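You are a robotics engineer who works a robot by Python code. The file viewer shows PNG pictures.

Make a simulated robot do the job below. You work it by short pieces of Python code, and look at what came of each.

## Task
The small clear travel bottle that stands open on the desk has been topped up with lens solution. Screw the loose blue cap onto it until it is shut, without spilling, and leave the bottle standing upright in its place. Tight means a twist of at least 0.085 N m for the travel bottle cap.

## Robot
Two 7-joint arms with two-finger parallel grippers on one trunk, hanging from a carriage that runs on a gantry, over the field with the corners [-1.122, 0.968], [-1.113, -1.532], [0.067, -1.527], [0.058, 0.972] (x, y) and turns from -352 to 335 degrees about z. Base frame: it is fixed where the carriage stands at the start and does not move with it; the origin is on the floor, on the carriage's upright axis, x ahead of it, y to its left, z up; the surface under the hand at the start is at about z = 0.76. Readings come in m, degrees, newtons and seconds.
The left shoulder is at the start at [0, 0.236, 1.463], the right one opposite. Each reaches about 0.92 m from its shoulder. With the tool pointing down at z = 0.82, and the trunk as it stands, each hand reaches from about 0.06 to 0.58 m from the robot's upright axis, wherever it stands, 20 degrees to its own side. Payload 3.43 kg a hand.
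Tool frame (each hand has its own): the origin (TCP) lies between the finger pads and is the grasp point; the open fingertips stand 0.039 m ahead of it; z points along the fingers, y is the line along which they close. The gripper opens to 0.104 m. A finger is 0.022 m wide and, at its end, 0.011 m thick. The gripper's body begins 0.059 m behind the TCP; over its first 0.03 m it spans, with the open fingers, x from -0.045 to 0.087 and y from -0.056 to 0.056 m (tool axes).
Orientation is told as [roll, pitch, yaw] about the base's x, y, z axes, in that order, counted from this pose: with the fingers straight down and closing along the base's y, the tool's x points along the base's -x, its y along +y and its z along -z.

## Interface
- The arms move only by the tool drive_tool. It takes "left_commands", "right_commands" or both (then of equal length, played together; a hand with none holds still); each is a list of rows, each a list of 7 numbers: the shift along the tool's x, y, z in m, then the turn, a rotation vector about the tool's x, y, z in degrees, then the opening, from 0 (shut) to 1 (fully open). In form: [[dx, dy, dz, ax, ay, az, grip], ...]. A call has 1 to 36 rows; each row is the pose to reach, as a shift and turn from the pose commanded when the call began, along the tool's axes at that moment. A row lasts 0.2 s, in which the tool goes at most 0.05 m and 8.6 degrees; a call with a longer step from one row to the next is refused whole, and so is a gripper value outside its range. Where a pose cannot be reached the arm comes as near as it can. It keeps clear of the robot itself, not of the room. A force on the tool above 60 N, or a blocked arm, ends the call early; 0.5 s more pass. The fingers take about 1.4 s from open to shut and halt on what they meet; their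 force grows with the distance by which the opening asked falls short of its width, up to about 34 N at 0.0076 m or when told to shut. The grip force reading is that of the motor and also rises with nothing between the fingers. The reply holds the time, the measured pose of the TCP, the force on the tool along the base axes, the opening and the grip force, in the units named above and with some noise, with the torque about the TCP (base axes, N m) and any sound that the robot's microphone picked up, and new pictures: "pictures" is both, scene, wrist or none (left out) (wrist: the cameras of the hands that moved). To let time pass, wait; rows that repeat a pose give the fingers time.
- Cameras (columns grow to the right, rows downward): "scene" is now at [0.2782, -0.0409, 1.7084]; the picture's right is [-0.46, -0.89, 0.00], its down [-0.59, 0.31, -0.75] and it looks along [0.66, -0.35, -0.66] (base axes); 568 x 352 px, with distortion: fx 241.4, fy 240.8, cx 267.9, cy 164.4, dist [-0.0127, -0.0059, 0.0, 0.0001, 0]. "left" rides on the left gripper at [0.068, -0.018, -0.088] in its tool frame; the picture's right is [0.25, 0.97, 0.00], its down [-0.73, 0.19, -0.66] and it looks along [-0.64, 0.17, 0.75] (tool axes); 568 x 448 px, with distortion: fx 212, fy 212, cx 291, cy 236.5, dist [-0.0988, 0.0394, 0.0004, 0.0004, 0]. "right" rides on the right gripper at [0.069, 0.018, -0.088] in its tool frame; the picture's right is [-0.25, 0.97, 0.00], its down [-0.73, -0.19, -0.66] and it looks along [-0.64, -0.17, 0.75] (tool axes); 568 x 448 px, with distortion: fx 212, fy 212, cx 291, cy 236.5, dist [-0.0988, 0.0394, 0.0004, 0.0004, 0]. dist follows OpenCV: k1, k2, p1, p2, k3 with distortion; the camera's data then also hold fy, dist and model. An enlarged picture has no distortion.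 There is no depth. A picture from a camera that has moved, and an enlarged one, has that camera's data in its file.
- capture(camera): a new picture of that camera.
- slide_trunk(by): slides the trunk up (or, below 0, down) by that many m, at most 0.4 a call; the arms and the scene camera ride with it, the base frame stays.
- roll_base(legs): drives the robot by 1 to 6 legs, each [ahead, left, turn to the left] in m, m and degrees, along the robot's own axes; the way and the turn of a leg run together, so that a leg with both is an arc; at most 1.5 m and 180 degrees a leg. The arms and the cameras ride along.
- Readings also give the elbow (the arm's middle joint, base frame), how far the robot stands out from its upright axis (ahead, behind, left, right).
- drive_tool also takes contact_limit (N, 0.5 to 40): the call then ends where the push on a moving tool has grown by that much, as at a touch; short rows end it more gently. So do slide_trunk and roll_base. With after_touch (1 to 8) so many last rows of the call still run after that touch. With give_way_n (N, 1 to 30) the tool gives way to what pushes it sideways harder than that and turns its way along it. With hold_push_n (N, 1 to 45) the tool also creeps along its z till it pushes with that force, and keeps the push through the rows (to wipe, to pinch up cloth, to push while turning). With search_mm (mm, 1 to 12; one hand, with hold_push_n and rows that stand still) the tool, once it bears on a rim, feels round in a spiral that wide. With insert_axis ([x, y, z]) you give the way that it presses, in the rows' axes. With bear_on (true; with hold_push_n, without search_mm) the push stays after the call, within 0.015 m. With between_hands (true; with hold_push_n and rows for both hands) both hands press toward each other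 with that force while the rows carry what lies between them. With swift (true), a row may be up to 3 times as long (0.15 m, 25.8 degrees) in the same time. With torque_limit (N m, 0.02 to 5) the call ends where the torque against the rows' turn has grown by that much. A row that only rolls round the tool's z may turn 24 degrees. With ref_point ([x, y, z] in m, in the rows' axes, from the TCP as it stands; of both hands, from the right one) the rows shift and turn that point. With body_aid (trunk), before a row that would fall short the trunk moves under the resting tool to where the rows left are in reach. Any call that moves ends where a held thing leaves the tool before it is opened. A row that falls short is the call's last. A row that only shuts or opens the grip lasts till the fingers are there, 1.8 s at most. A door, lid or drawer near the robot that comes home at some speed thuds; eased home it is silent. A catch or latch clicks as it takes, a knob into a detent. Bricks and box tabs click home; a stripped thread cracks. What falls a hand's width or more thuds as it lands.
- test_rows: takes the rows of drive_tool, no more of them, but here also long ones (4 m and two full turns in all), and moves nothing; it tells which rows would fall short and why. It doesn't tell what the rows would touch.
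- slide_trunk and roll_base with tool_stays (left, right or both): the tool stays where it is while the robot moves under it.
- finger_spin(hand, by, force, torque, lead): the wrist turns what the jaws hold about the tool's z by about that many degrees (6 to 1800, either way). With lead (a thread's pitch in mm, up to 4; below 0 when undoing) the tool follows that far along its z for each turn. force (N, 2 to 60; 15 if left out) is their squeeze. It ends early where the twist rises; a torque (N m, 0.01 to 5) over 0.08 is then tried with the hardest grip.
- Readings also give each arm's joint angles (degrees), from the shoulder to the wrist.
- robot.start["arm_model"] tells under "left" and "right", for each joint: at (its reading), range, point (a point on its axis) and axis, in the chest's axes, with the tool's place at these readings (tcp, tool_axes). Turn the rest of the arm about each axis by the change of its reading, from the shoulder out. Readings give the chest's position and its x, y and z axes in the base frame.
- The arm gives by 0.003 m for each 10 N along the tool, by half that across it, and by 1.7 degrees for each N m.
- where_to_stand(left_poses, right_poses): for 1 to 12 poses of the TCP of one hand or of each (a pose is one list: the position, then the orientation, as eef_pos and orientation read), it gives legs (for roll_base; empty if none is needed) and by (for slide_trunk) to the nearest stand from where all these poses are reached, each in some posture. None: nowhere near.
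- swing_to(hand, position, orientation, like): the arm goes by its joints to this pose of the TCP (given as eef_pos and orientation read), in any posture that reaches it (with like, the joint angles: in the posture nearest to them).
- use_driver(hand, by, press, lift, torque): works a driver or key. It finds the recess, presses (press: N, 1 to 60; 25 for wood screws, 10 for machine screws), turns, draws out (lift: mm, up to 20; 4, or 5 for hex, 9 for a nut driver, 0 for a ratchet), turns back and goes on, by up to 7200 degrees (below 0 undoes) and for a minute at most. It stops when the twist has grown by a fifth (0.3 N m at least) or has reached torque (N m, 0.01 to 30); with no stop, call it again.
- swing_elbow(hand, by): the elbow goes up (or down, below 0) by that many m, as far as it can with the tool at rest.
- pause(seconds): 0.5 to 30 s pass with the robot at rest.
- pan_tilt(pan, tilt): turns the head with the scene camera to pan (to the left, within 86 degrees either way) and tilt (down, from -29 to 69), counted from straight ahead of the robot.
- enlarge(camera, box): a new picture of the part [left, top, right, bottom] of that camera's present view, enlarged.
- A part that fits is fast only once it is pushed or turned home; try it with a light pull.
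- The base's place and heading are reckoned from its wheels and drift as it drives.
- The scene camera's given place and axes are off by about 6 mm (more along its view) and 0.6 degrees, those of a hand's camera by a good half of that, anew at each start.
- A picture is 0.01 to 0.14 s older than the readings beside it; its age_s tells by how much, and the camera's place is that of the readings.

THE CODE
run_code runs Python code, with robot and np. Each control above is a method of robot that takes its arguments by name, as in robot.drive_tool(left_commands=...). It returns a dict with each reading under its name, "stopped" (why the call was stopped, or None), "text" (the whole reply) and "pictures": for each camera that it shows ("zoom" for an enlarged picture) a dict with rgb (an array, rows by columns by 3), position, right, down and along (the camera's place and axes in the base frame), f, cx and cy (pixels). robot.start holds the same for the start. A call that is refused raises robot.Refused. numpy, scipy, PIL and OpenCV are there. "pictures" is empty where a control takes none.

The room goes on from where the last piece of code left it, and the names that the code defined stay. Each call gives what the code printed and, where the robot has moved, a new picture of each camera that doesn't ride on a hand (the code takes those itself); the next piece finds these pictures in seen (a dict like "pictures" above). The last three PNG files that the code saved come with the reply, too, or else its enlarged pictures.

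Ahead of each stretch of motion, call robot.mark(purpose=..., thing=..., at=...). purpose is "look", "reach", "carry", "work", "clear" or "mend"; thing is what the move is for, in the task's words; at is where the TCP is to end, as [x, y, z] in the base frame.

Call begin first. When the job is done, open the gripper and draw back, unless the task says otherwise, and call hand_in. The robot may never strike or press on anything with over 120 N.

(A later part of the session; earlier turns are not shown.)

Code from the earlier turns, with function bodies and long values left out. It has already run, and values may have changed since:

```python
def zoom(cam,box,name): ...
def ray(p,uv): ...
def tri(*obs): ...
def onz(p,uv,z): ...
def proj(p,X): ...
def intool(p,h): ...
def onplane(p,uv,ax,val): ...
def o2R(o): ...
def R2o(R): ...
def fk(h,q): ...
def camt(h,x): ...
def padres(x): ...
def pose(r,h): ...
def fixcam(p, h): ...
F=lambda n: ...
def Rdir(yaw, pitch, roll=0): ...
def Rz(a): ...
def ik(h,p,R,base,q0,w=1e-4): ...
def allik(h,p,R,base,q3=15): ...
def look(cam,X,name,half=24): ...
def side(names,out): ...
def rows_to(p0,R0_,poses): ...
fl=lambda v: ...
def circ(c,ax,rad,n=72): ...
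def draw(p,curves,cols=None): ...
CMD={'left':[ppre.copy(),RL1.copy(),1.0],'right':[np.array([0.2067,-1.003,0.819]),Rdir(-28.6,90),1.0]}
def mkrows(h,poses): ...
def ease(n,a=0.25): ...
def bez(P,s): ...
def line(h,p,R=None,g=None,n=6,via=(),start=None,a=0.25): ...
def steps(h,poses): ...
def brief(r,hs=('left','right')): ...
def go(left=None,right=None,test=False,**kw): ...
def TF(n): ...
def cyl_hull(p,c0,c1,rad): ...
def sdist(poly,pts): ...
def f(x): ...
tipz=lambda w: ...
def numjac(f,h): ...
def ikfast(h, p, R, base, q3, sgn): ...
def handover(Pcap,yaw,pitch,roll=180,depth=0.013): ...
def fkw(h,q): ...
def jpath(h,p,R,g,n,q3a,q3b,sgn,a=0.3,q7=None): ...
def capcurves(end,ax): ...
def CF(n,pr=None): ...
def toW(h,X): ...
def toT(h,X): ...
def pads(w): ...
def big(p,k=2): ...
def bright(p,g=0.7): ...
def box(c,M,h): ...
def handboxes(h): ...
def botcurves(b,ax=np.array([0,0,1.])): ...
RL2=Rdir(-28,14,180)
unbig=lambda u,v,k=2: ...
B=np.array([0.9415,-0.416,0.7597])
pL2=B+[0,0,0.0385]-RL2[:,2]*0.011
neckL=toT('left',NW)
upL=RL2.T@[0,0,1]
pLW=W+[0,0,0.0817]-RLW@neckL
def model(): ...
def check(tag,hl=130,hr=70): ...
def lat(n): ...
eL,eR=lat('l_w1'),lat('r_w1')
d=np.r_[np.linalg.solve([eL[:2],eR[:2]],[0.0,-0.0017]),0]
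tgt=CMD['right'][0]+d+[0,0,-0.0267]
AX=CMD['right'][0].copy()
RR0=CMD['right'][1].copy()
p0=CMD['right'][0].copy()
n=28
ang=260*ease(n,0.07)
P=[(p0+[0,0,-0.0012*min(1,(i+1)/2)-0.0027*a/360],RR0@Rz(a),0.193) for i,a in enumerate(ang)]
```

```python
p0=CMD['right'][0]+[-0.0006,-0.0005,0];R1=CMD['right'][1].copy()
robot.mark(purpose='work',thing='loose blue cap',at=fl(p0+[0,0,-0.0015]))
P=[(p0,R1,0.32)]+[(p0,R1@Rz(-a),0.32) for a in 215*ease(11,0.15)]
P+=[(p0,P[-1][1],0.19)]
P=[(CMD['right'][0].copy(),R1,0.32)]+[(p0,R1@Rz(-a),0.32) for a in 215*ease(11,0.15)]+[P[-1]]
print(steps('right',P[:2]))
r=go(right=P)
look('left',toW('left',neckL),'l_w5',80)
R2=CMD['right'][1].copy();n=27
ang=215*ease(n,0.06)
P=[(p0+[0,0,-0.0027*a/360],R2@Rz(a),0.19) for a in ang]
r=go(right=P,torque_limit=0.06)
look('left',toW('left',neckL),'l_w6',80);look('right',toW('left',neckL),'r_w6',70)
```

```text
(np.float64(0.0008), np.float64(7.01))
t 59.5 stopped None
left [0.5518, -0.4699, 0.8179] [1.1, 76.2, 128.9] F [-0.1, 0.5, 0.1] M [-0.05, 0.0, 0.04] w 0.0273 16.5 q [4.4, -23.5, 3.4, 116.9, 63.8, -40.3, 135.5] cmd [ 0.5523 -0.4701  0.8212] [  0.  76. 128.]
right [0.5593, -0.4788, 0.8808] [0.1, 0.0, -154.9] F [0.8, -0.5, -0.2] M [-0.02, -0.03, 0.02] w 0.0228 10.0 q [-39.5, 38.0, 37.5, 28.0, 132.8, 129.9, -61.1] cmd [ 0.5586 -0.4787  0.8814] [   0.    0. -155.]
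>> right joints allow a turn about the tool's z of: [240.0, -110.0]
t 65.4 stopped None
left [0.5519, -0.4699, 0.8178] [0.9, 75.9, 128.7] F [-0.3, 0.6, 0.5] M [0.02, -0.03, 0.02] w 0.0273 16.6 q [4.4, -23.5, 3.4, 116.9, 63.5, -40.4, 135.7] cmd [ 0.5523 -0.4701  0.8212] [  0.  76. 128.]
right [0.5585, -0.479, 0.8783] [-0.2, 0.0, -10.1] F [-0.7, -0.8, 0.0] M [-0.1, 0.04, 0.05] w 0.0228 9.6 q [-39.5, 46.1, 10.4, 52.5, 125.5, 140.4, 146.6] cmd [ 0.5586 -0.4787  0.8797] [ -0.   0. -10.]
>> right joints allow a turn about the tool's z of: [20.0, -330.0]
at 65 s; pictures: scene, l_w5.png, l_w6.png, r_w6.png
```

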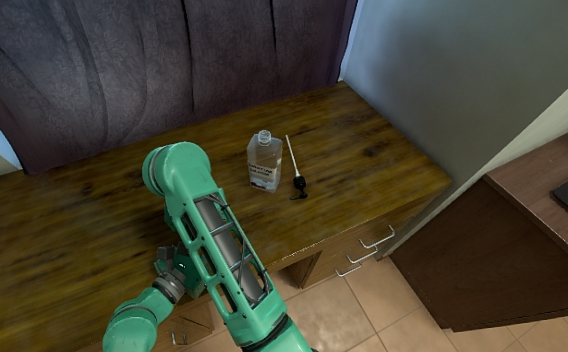

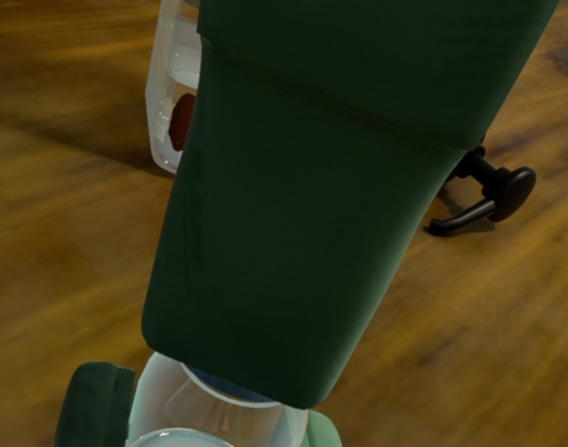

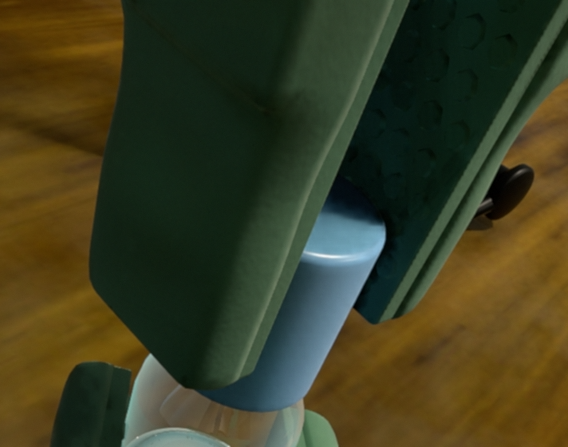

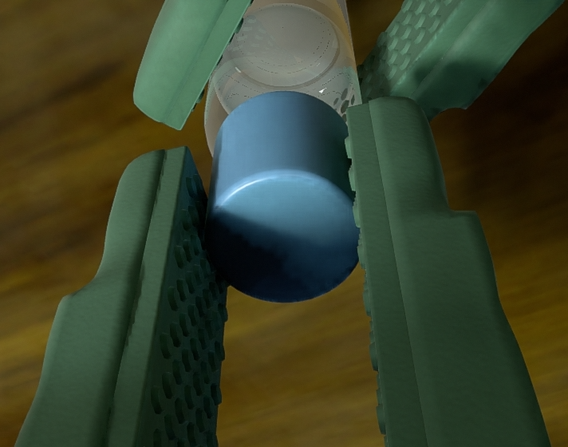

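```python
p0=CMD['right'][0].copy();R3=CMD['right'][1].copy()
ang=list(np.arange(1,9)*2.5)+[20]*4
P=[(p0+[0,0,-0.0027*a/360],R3@Rz(a),0.19) for a in ang]
go(right=P,test=True)
r=go(right=P,torque_limit=0.09)
look('left',toW('left',neckL)-[0,0,0.012],'l_w7',80);look('right',toW('left',neckL),'r_w7',70)
```

```text
[(np.float64(0.0), np.float64(2.5))] every row is in reach
t 67.9 stopped None
left [0.5518, -0.4704, 0.8191] [0.4, 76.2, 128.3] F [-0.9, 0.1, 2.2] M [0.03, -0.07, 0.02] w 0.0273 16.7 q [4.4, -23.5, 3.4, 117.0, 63.5, -40.3, 135.6] cmd [ 0.5523 -0.4701  0.8212] [  0.  76. 128.]
right [0.5583, -0.479, 0.8787] [-0.1, -0.3, -30.0] F [0.7, 0.4, 0.3] M [-0.03, 0.01, 0.02] w 0.0228 10.1 q [-39.5, 46.8, 8.5, 54.1, 125.1, 140.9, 166.2] cmd [ 0.5586 -0.4787  0.8796] [ -0.   0. -30.]
>> right joints allow a turn about the tool's z of: [0.0, -350.0]
at 68 s; pictures: scene, l_w7.png, r_w7.png
```

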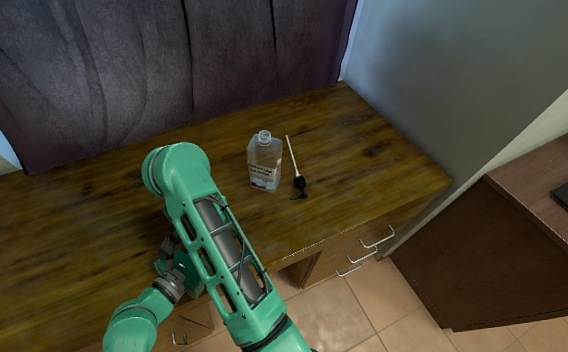

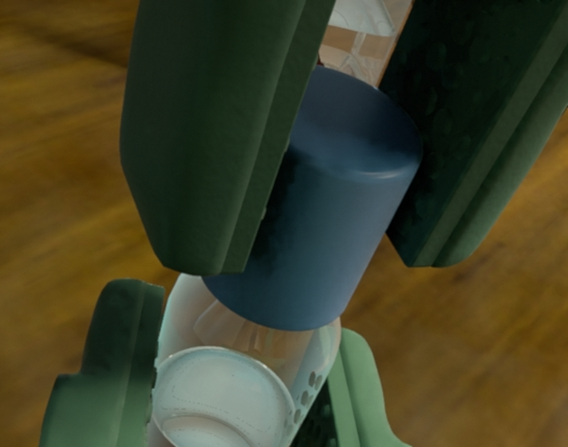

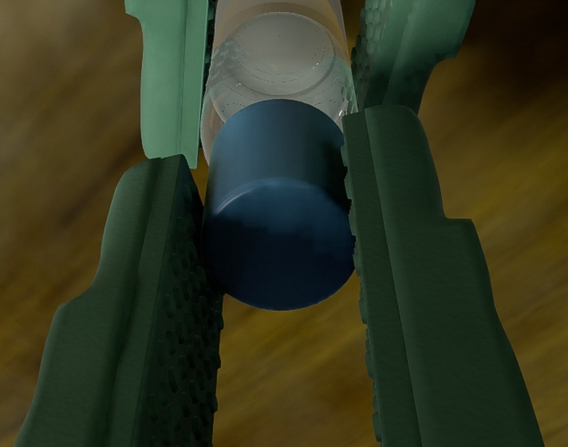

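```python
print(r['text'])
def rimdepth(n,pts):
    p=TF(n)
    nk=neckL+upL*0.0012-np.array([0.242,0,0.970])*0.0018
    ds=np.arange(0.005,0.025,0.0001)
    e=[np.sum(sdist(cyl_hull(p,nk-upL*d,nk-upL*(d-0.024),0.0112),pts)**2) for d in ds]
    return round(ds[int(np.argmin(e))]*1000,1),round(min(e),1)
print(rimdepth('l_w3',[unbig(560,665),unbig(470,642)]),rimdepth('l_w4',[unbig(570,657),unbig(480,636)]),rimdepth('l_w6',[(266,411),(225,405)]),rimdepth('l_w7',[(300,330),(250,320)]))
```

```text
clock: 67.9
left_eef_pos: [0.5518, -0.4704, 0.8191]
left_orientation: [0.4, 76.2, 128.3]
left_force: [-0.9, 0.1, 2.2]
left_mean force: [-0.6, 0.2, 2.04]
left_moment: [0.03, -0.07, 0.02]
left_gripper_width: 0.0273
left_grasp_force: 16.7
left_joint angles: [4.4, -23.5, 3.4, 117.0, 63.5, -40.3, 135.6]
left_elbow: [0.0785, -0.1533, 0.8633]
right_eef_pos: [0.5583, -0.479, 0.8787]
right_orientation: [-0.1, -0.3, -30.0]
right_force: [0.7, 0.4, 0.3]
right_mean force: [0.84, -0.17, 0.23]
right_moment: [-0.03, 0.01, 0.02]
right_gripper_width: 0.0228
right_grasp_force: 10.1
right_joint angles: [-39.5, 46.8, 8.5, 54.1, 125.1, 140.9, 166.2]
right_elbow: [0.1972, -0.5482, 1.0027]
right joints allow a turn about the tool's z of: [0.0, -350.0]
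trunk travel left (down, up): [-0.188, 0.452]
robot x, y, heading: [0.0397, -0.3934, -28.5]
stands out: [0.546, 0.144, 0.325, 0.336]
chest position: [0.0431, -0.3923, 1.1759]
chest axes: [[0.8779, -0.4789, 0.0], [0.4789, 0.8779, 0.0], [0.0, 0.0, 1.0]]
head pan, tilt: [5.9, 52.0]
(np.float64(11.4), np.float64(3.1)) (np.float64(13.7), np.float64(5.2)) (np.float64(15.4), np.float64(2.8)) (np.float64(15.6), np.float64(3.6))
at 68 s; pictures: none, as the robot has not moved
```

```python
p0=CMD['right'][0]+[0,0,-0.0004];R1=CMD['right'][1].copy()
robot.mark(purpose='work',thing='loose blue cap',at=fl(p0+[0,0,-0.001]))
P=[(CMD['right'][0].copy(),R1,0.32)]+[(p0,R1@Rz(-a),0.32) for a in 200*ease(10,0.15)]
P+=[(p0,P[-1][1],0.175)]
r=go(right=P)
R2=CMD['right'][1].copy()
ang=np.arange(1,37)*5.0
P=[(p0+[0,0,-0.003*a/360],R2@Rz(a),0.175) for a in ang]
r=go(right=P,torque_limit=0.11)
look('left',toW('left',neckL)-[0,0,0.012],'l_w8',80);look('right',toW('left',neckL),'r_w8',70)
```

```text
t 72.3 stopped None
left [0.5519, -0.4708, 0.8191] [0.4, 76.0, 128.4] F [-0.9, -0.6, 0.7] M [-0.01, -0.05, -0.05] w 0.0273 16.0 q [4.4, -22.9, 2.3, 117.7, 63.3, -40.4, 135.9] cmd [ 0.5523 -0.4701  0.8212] [  0.  76. 128.]
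right [0.559, -0.4784, 0.877] [0.0, -0.2, 170.0] F [1.0, 1.0, -0.8] M [-0.01, 0.01, 0.01] w 0.0228 16.1 q [-39.3, 38.8, 33.3, 32.4, 131.7, 132.1, -27.7] cmd [ 0.5586 -0.4787  0.8792] [  0.   0. 170.]
>> right joints allow a turn about the tool's z of: [200.0, -150.0]
t 74.5 stopped stopped in row 7 (right hand): the torque grew by the amount asked; the commanded pose is now the measured one
left [0.5516, -0.4702, 0.8191] [0.5, 76.1, 128.6] F [-0.8, 0.0, 0.9] M [-0.01, -0.02, 0.09] w 0.0273 16.3 q [4.3, -23.0, 2.3, 117.7, 63.1, -40.1, 136.0] cmd [ 0.5523 -0.4701  0.8212] [  0.  76. 128.]
right [0.5591, -0.4796, 0.8783] [0.1, 0.1, 137.2] F [0.8, 1.0, -0.3] M [0.0, 0.02, -0.09] w 0.0228 16.4 q [-39.4, 39.8, 28.9, 37.1, 130.2, 134.1, 3.9] cmd [ 0.5591 -0.4796  0.8783] [1.000e-01 1.000e-01 1.372e+02]
>> right joints allow a turn about the tool's z of: [170.0, -180.0]
>> stopped in row 7 (right hand): the torque grew by the amount asked; the commanded pose is now the measured one
at 74 s; pictures: scene, l_w8.png, r_w8.png
```

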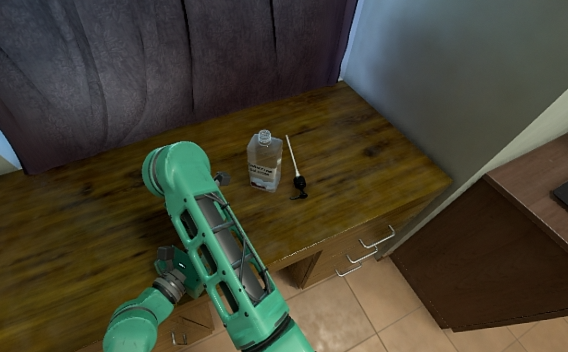

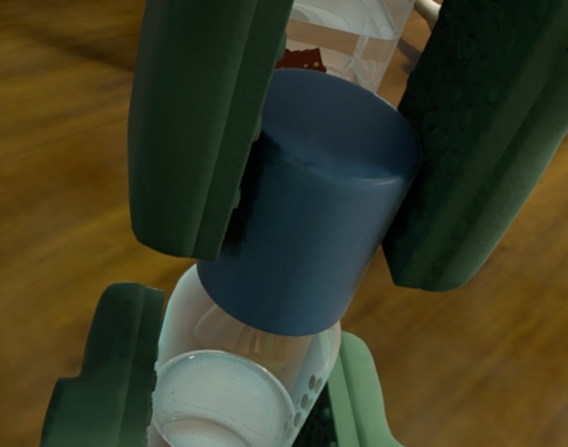

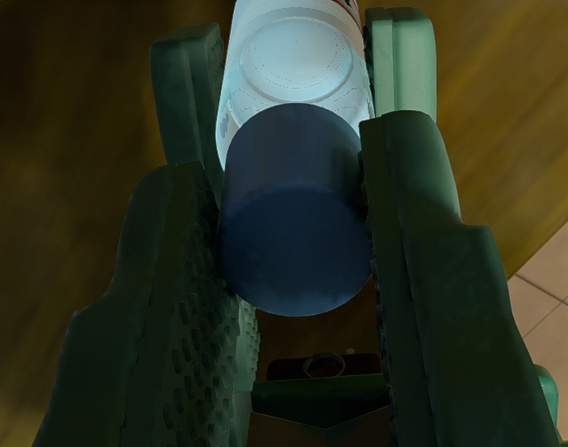

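```python
p0=CMD['right'][0].copy();R4=CMD['right'][1].copy()
r=go(right=[(p0,R4@Rz(a),0.175) for a in (1,2,3,4)])
look('left',toW('left',neckL)-[0,0,0.012],'l_w9',80);look('right',toW('left',neckL),'r_w9',70)
print(rimdepth('l_w8',[(300,335),(250,326)]))
```

```text
t 75.6 stopped None
left [0.5516, -0.4702, 0.8189] [1.1, 76.1, 128.7] F [0.3, 1.8, -1.3] M [-0.12, 0.06, -0.11] w 0.0273 16.8 q [4.5, -22.8, 2.3, 117.6, 64.0, -40.7, 135.6] cmd [ 0.5523 -0.4701  0.8212] [  0.  76. 128.]
right [0.5592, -0.4796, 0.878] [0.3, 0.0, 133.5] F [-0.8, -1.8, 0.4] M [-0.06, 0.08, 0.13] w 0.0228 16.9 q [-39.5, 40.2, 28.2, 37.3, 129.9, 134.3, 7.4] cmd [ 0.5591 -0.4796  0.8783] [1.000e-01 1.000e-01 1.332e+02]
>> right joints allow a turn about the tool's z of: [170.0, -190.0]
(np.float64(16.0), np.float64(5.3))
at 76 s; pictures: scene, l_w9.png, r_w9.png
```

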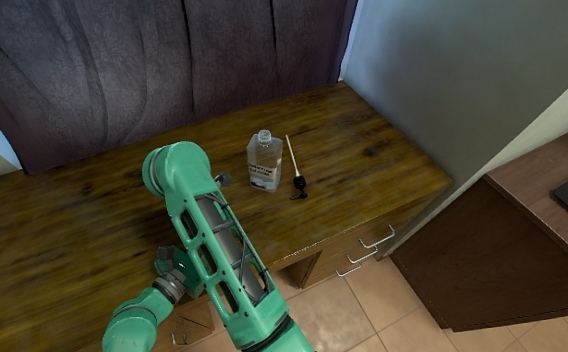

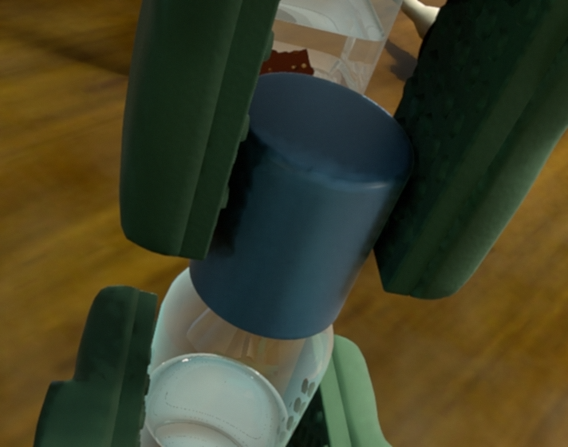

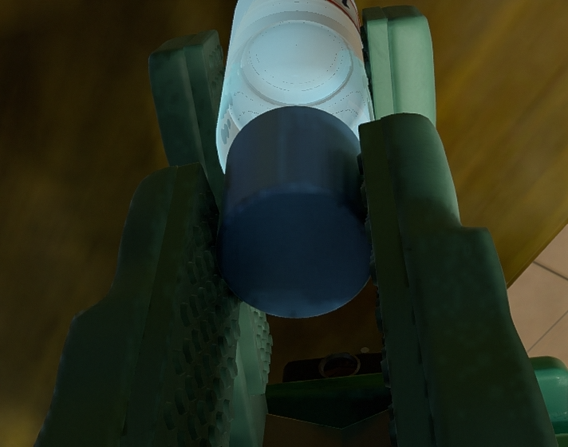

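```python
p0=CMD['right'][0].copy();R5=CMD['right'][1].copy()
pend=np.array([0.53,-0.58,0.95])
PR=[(p0,R5,0.45)]+line('right',pend,R5,0.8,7,via=[p0+[0,0,0.05],p0+[0,0,0.07]],a=0.3)
n=20
PL=line('left',pL2+[0,0,0.004],RL2,None,n,via=[pLW+[0.08,0.07,0.0],pL2+[-0.08,0.025,0.03],pL2+[0,0,0.035]],a=0.35)
t=robot.test_rows(right_commands=mkrows('right',PR))['text'];t2=robot.test_rows(left_commands=mkrows('left',PL))['text'];print(t,t2,steps('right',PR),steps('left',PL))
if 'every row' in t and 'every row' in t2:
    robot.mark(purpose='clear',thing='loose blue cap',at=fl(pend))
    r=go(right=PR)
    look('left',toW('left',neckL)-[0,0,0.012],'l_w10',80);look('scene',toW('left',neckL)-[0,0,0.03],'s_w10',40)
    print(rimdepth('l_w10',[(300,335),(250,326)]))
```

```text
every row is in reach every row is in reach (np.float64(0.0354), np.float64(0.0)) (np.float64(0.0435), np.float64(1.85))
t 78.2 stopped None
left [0.5514, -0.4703, 0.8189] [0.6, 76.1, 128.4] F [-0.3, -0.2, 0.0] M [-0.01, -0.01, 0.01] w 0.0273 16.4 q [4.4, -22.9, 2.3, 117.6, 63.5, -40.4, 135.7] cmd [ 0.5523 -0.4701  0.8212] [  0.  76. 128.]
right [0.531, -0.5798, 0.949] [0.1, 0.1, 133.5] F [0.2, 0.2, 0.1] M [0.01, 0.02, 0.01] w 0.0831 0.1 q [-30.4, 28.4, 51.0, 35.2, 115.6, 153.0, -16.0] cmd [ 0.53 -0.58  0.95] [1.000e-01 1.000e-01 1.332e+02]
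>> right joints allow a turn about the tool's z of: [190.0, -170.0]
(np.float64(15.4), np.float64(7.7))
at 78 s; pictures: scene, l_w10.png, s_w10.png
```

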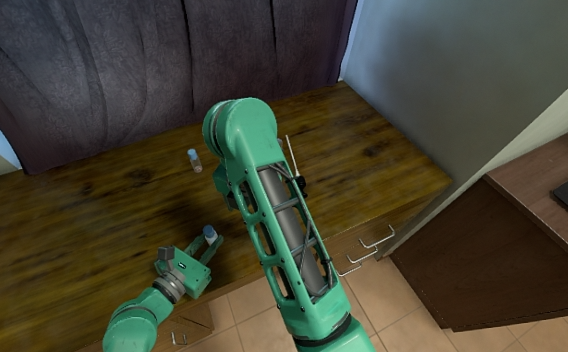

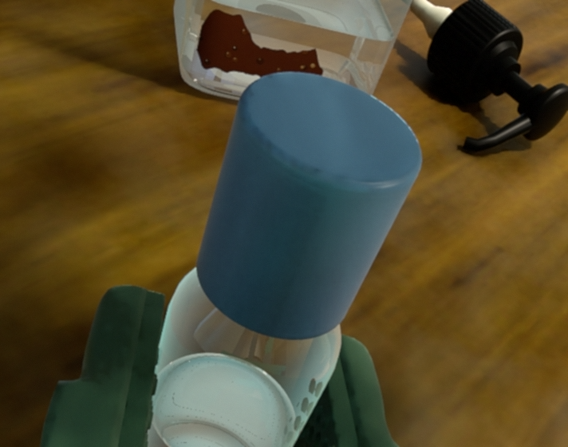

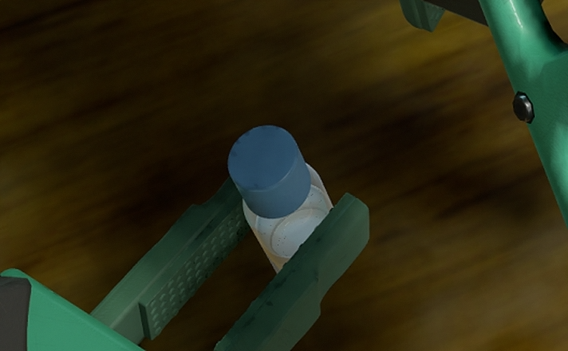

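```python
robot.mark(purpose='carry',thing='small clear travel bottle',at=fl(pL2))
r=go(left=PL)
r=go(left=[(pL2+[0,0,dz],RL2,0.22) for dz in (0.0025,0.0012,0.0002,-0.0006,-0.0013)],contact_limit=2)
look('left',B+[0,0,0.05],'l_bot7',110);look('scene',B+[0,0,0.04],'s_bot7',28)
side(['l_bot6','l_bot7'],'a.png')
```

```text
t 83.2 stopped None
left [0.9312, -0.4138, 0.8021] [1.3, 75.9, 152.6] F [-0.5, 0.8, -0.6] M [-0.03, -0.01, 0.01] w 0.0273 17.0 q [16.3, 45.0, -7.9, 43.2, 78.2, -19.2, 108.4] cmd [ 0.9321 -0.411   0.8049] [  0.  76. 152.]
right [0.5301, -0.5788, 0.9492] [0.2, 0.1, 133.5] F [-0.6, 0.1, 0.1] M [0.04, 0.01, -0.03] w 0.0831 0.1 q [-30.5, 28.6, 51.0, 35.1, 115.5, 153.0, -16.0] cmd [ 0.53 -0.58  0.95] [1.000e-01 1.000e-01 1.332e+02]
>> left joints allow a turn about the tool's z of: [280.0, -100.0]
t 84.4 stopped stopped in row 3 (left hand): the force on the tool changed by as much as was asked; the commanded pose now lies on the row's line, as far along as the tool got
left [0.9333, -0.413, 0.8] [1.1, 75.9, 152.7] F [-0.1, 0.3, 1.0] M [-0.02, -0.03, -0.01] w 0.0273 16.5 q [16.3, 45.4, -8.3, 42.8, 79.5, -19.1, 107.0] cmd [ 0.9333 -0.413   0.8   ] [  1.1  75.9 152.7]
right [0.5302, -0.5787, 0.9492] [0.2, 0.1, 133.5] F [0.5, 0.4, 0.3] M [0.03, 0.0, 0.0] w 0.0831 0.1 q [-30.5, 28.6, 51.0, 35.1, 115.5, 153.0, -16.0] cmd [ 0.53 -0.58  0.95] [1.000e-01 1.000e-01 1.332e+02]
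>> left joints allow a turn about the tool's z of: [280.0, -100.0]
>> stopped in row 3 (left hand): the force on the tool changed by as much as was asked; the commanded pose now lies on the row's line, as far along as the tool got
at 84 s; pictures: scene, l_bot7.png, s_bot7.png, a.png
```

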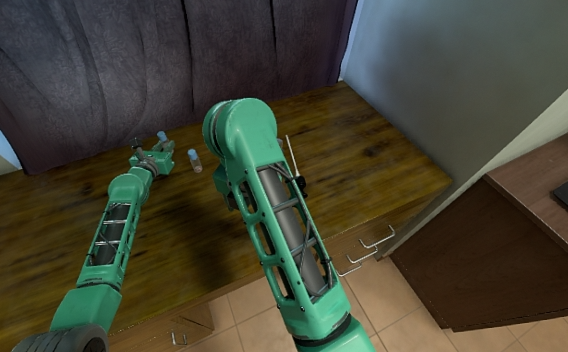

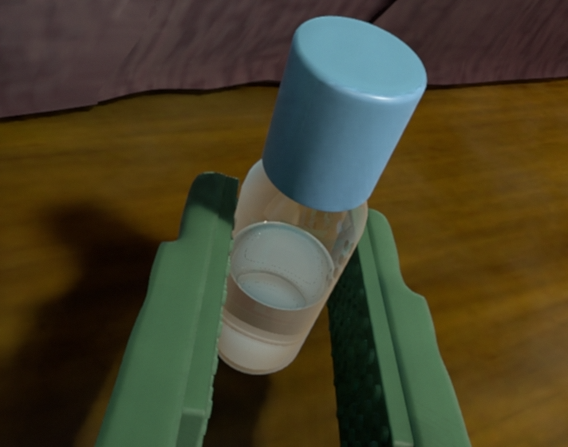

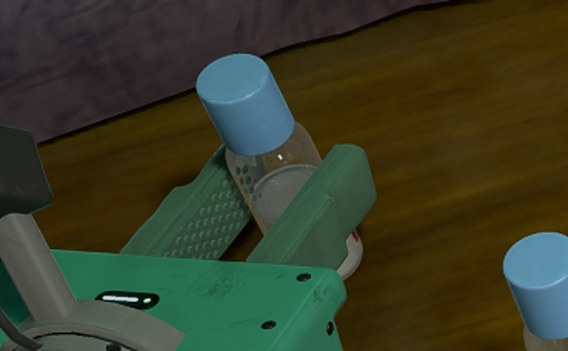

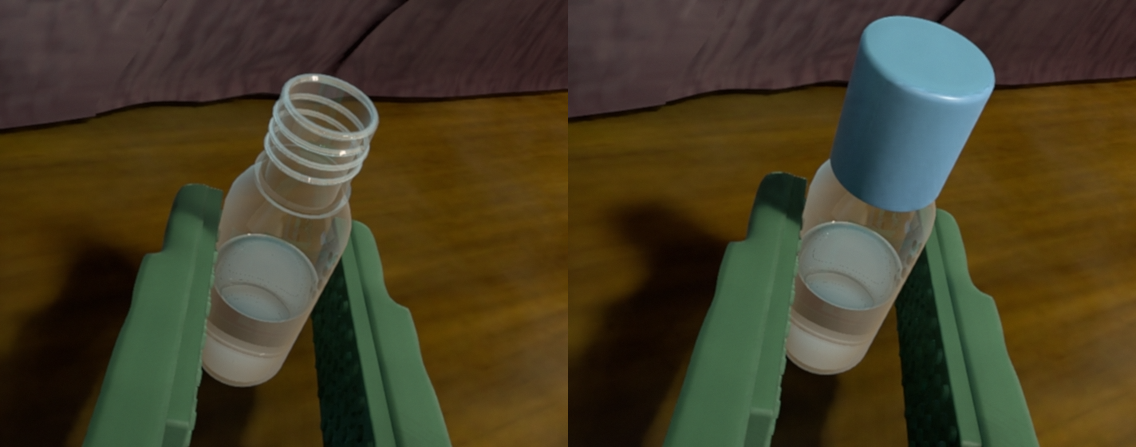

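```python
CMD['left'][1]=RL2.copy();p0=CMD['left'][0].copy()
pend=p0-RL2[:,2]*0.17+[0,0,0.03]
robot.mark(purpose='clear',thing='small clear travel bottle',at=fl(pend))
r=go(left=[(p0,RL2,0.55)]+line('left',pend,RL2,0.8,9,via=[p0-RL2[:,2]*0.09],a=0.35))
look('left',B+[0,0,0.045],'l_end',50);look('scene',B+[0,0,0.04],'s_end')
look('right',[0.69,-0.68,0.85],'r_end',100)
side(['s_bot3','s_end'],'a.png');side(['l_end','l_end_full'],'b.png');side(['r_end_full'],'c.png')
```

```text
t 87.5 stopped None
left [0.7867, -0.3347, 0.8729] [1.0, 76.0, 152.7] F [0.6, 0.0, -0.3] M [0.02, 0.02, -0.01] w 0.0834 0.0 q [22.0, -0.7, 15.8, 89.3, 48.8, -41.4, 152.9] cmd [ 0.7877 -0.3356  0.8711] [  0.  76. 152.]
right [0.5302, -0.5788, 0.9492] [0.2, 0.1, 133.5] F [0.3, -0.2, 0.3] M [0.0, -0.01, -0.03] w 0.0831 0.1 q [-30.5, 28.6, 51.0, 35.1, 115.5, 153.0, -16.0] cmd [ 0.53 -0.58  0.95] [1.000e-01 1.000e-01 1.332e+02]
>> left joints allow a turn about the tool's z of: [320.0, -20.0]
at 87 s; pictures: scene, a.png, b.png, c.png
```

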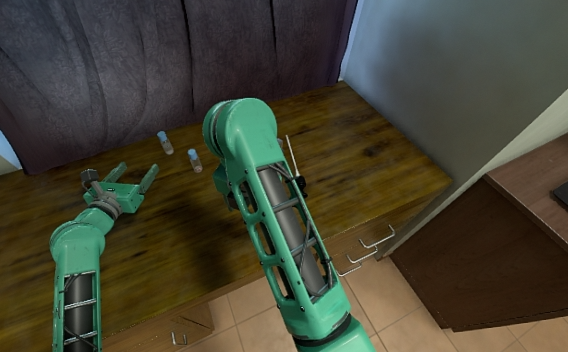

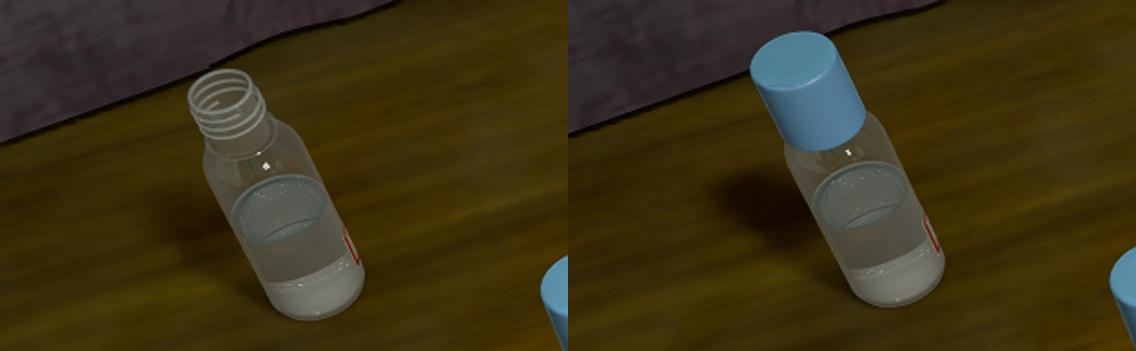

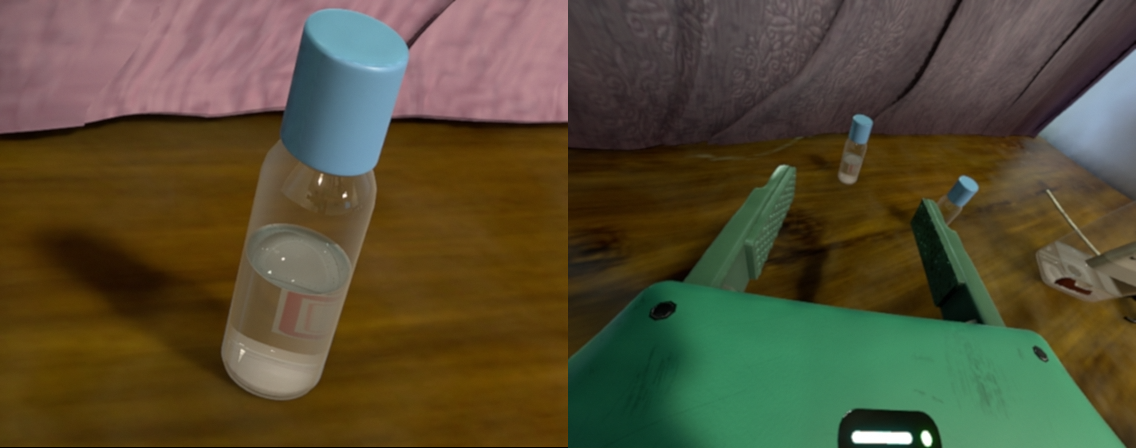

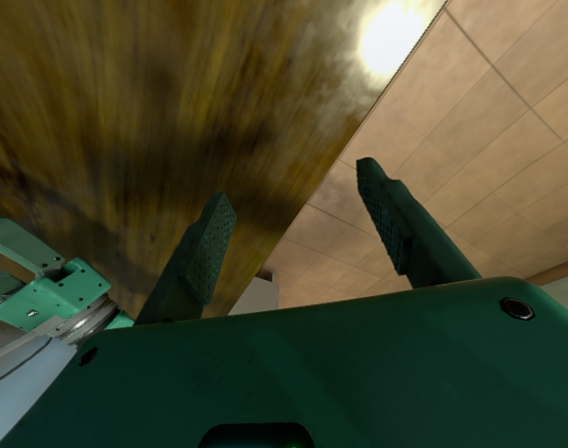

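Request:
hand_in()

```text
Handed in.
```

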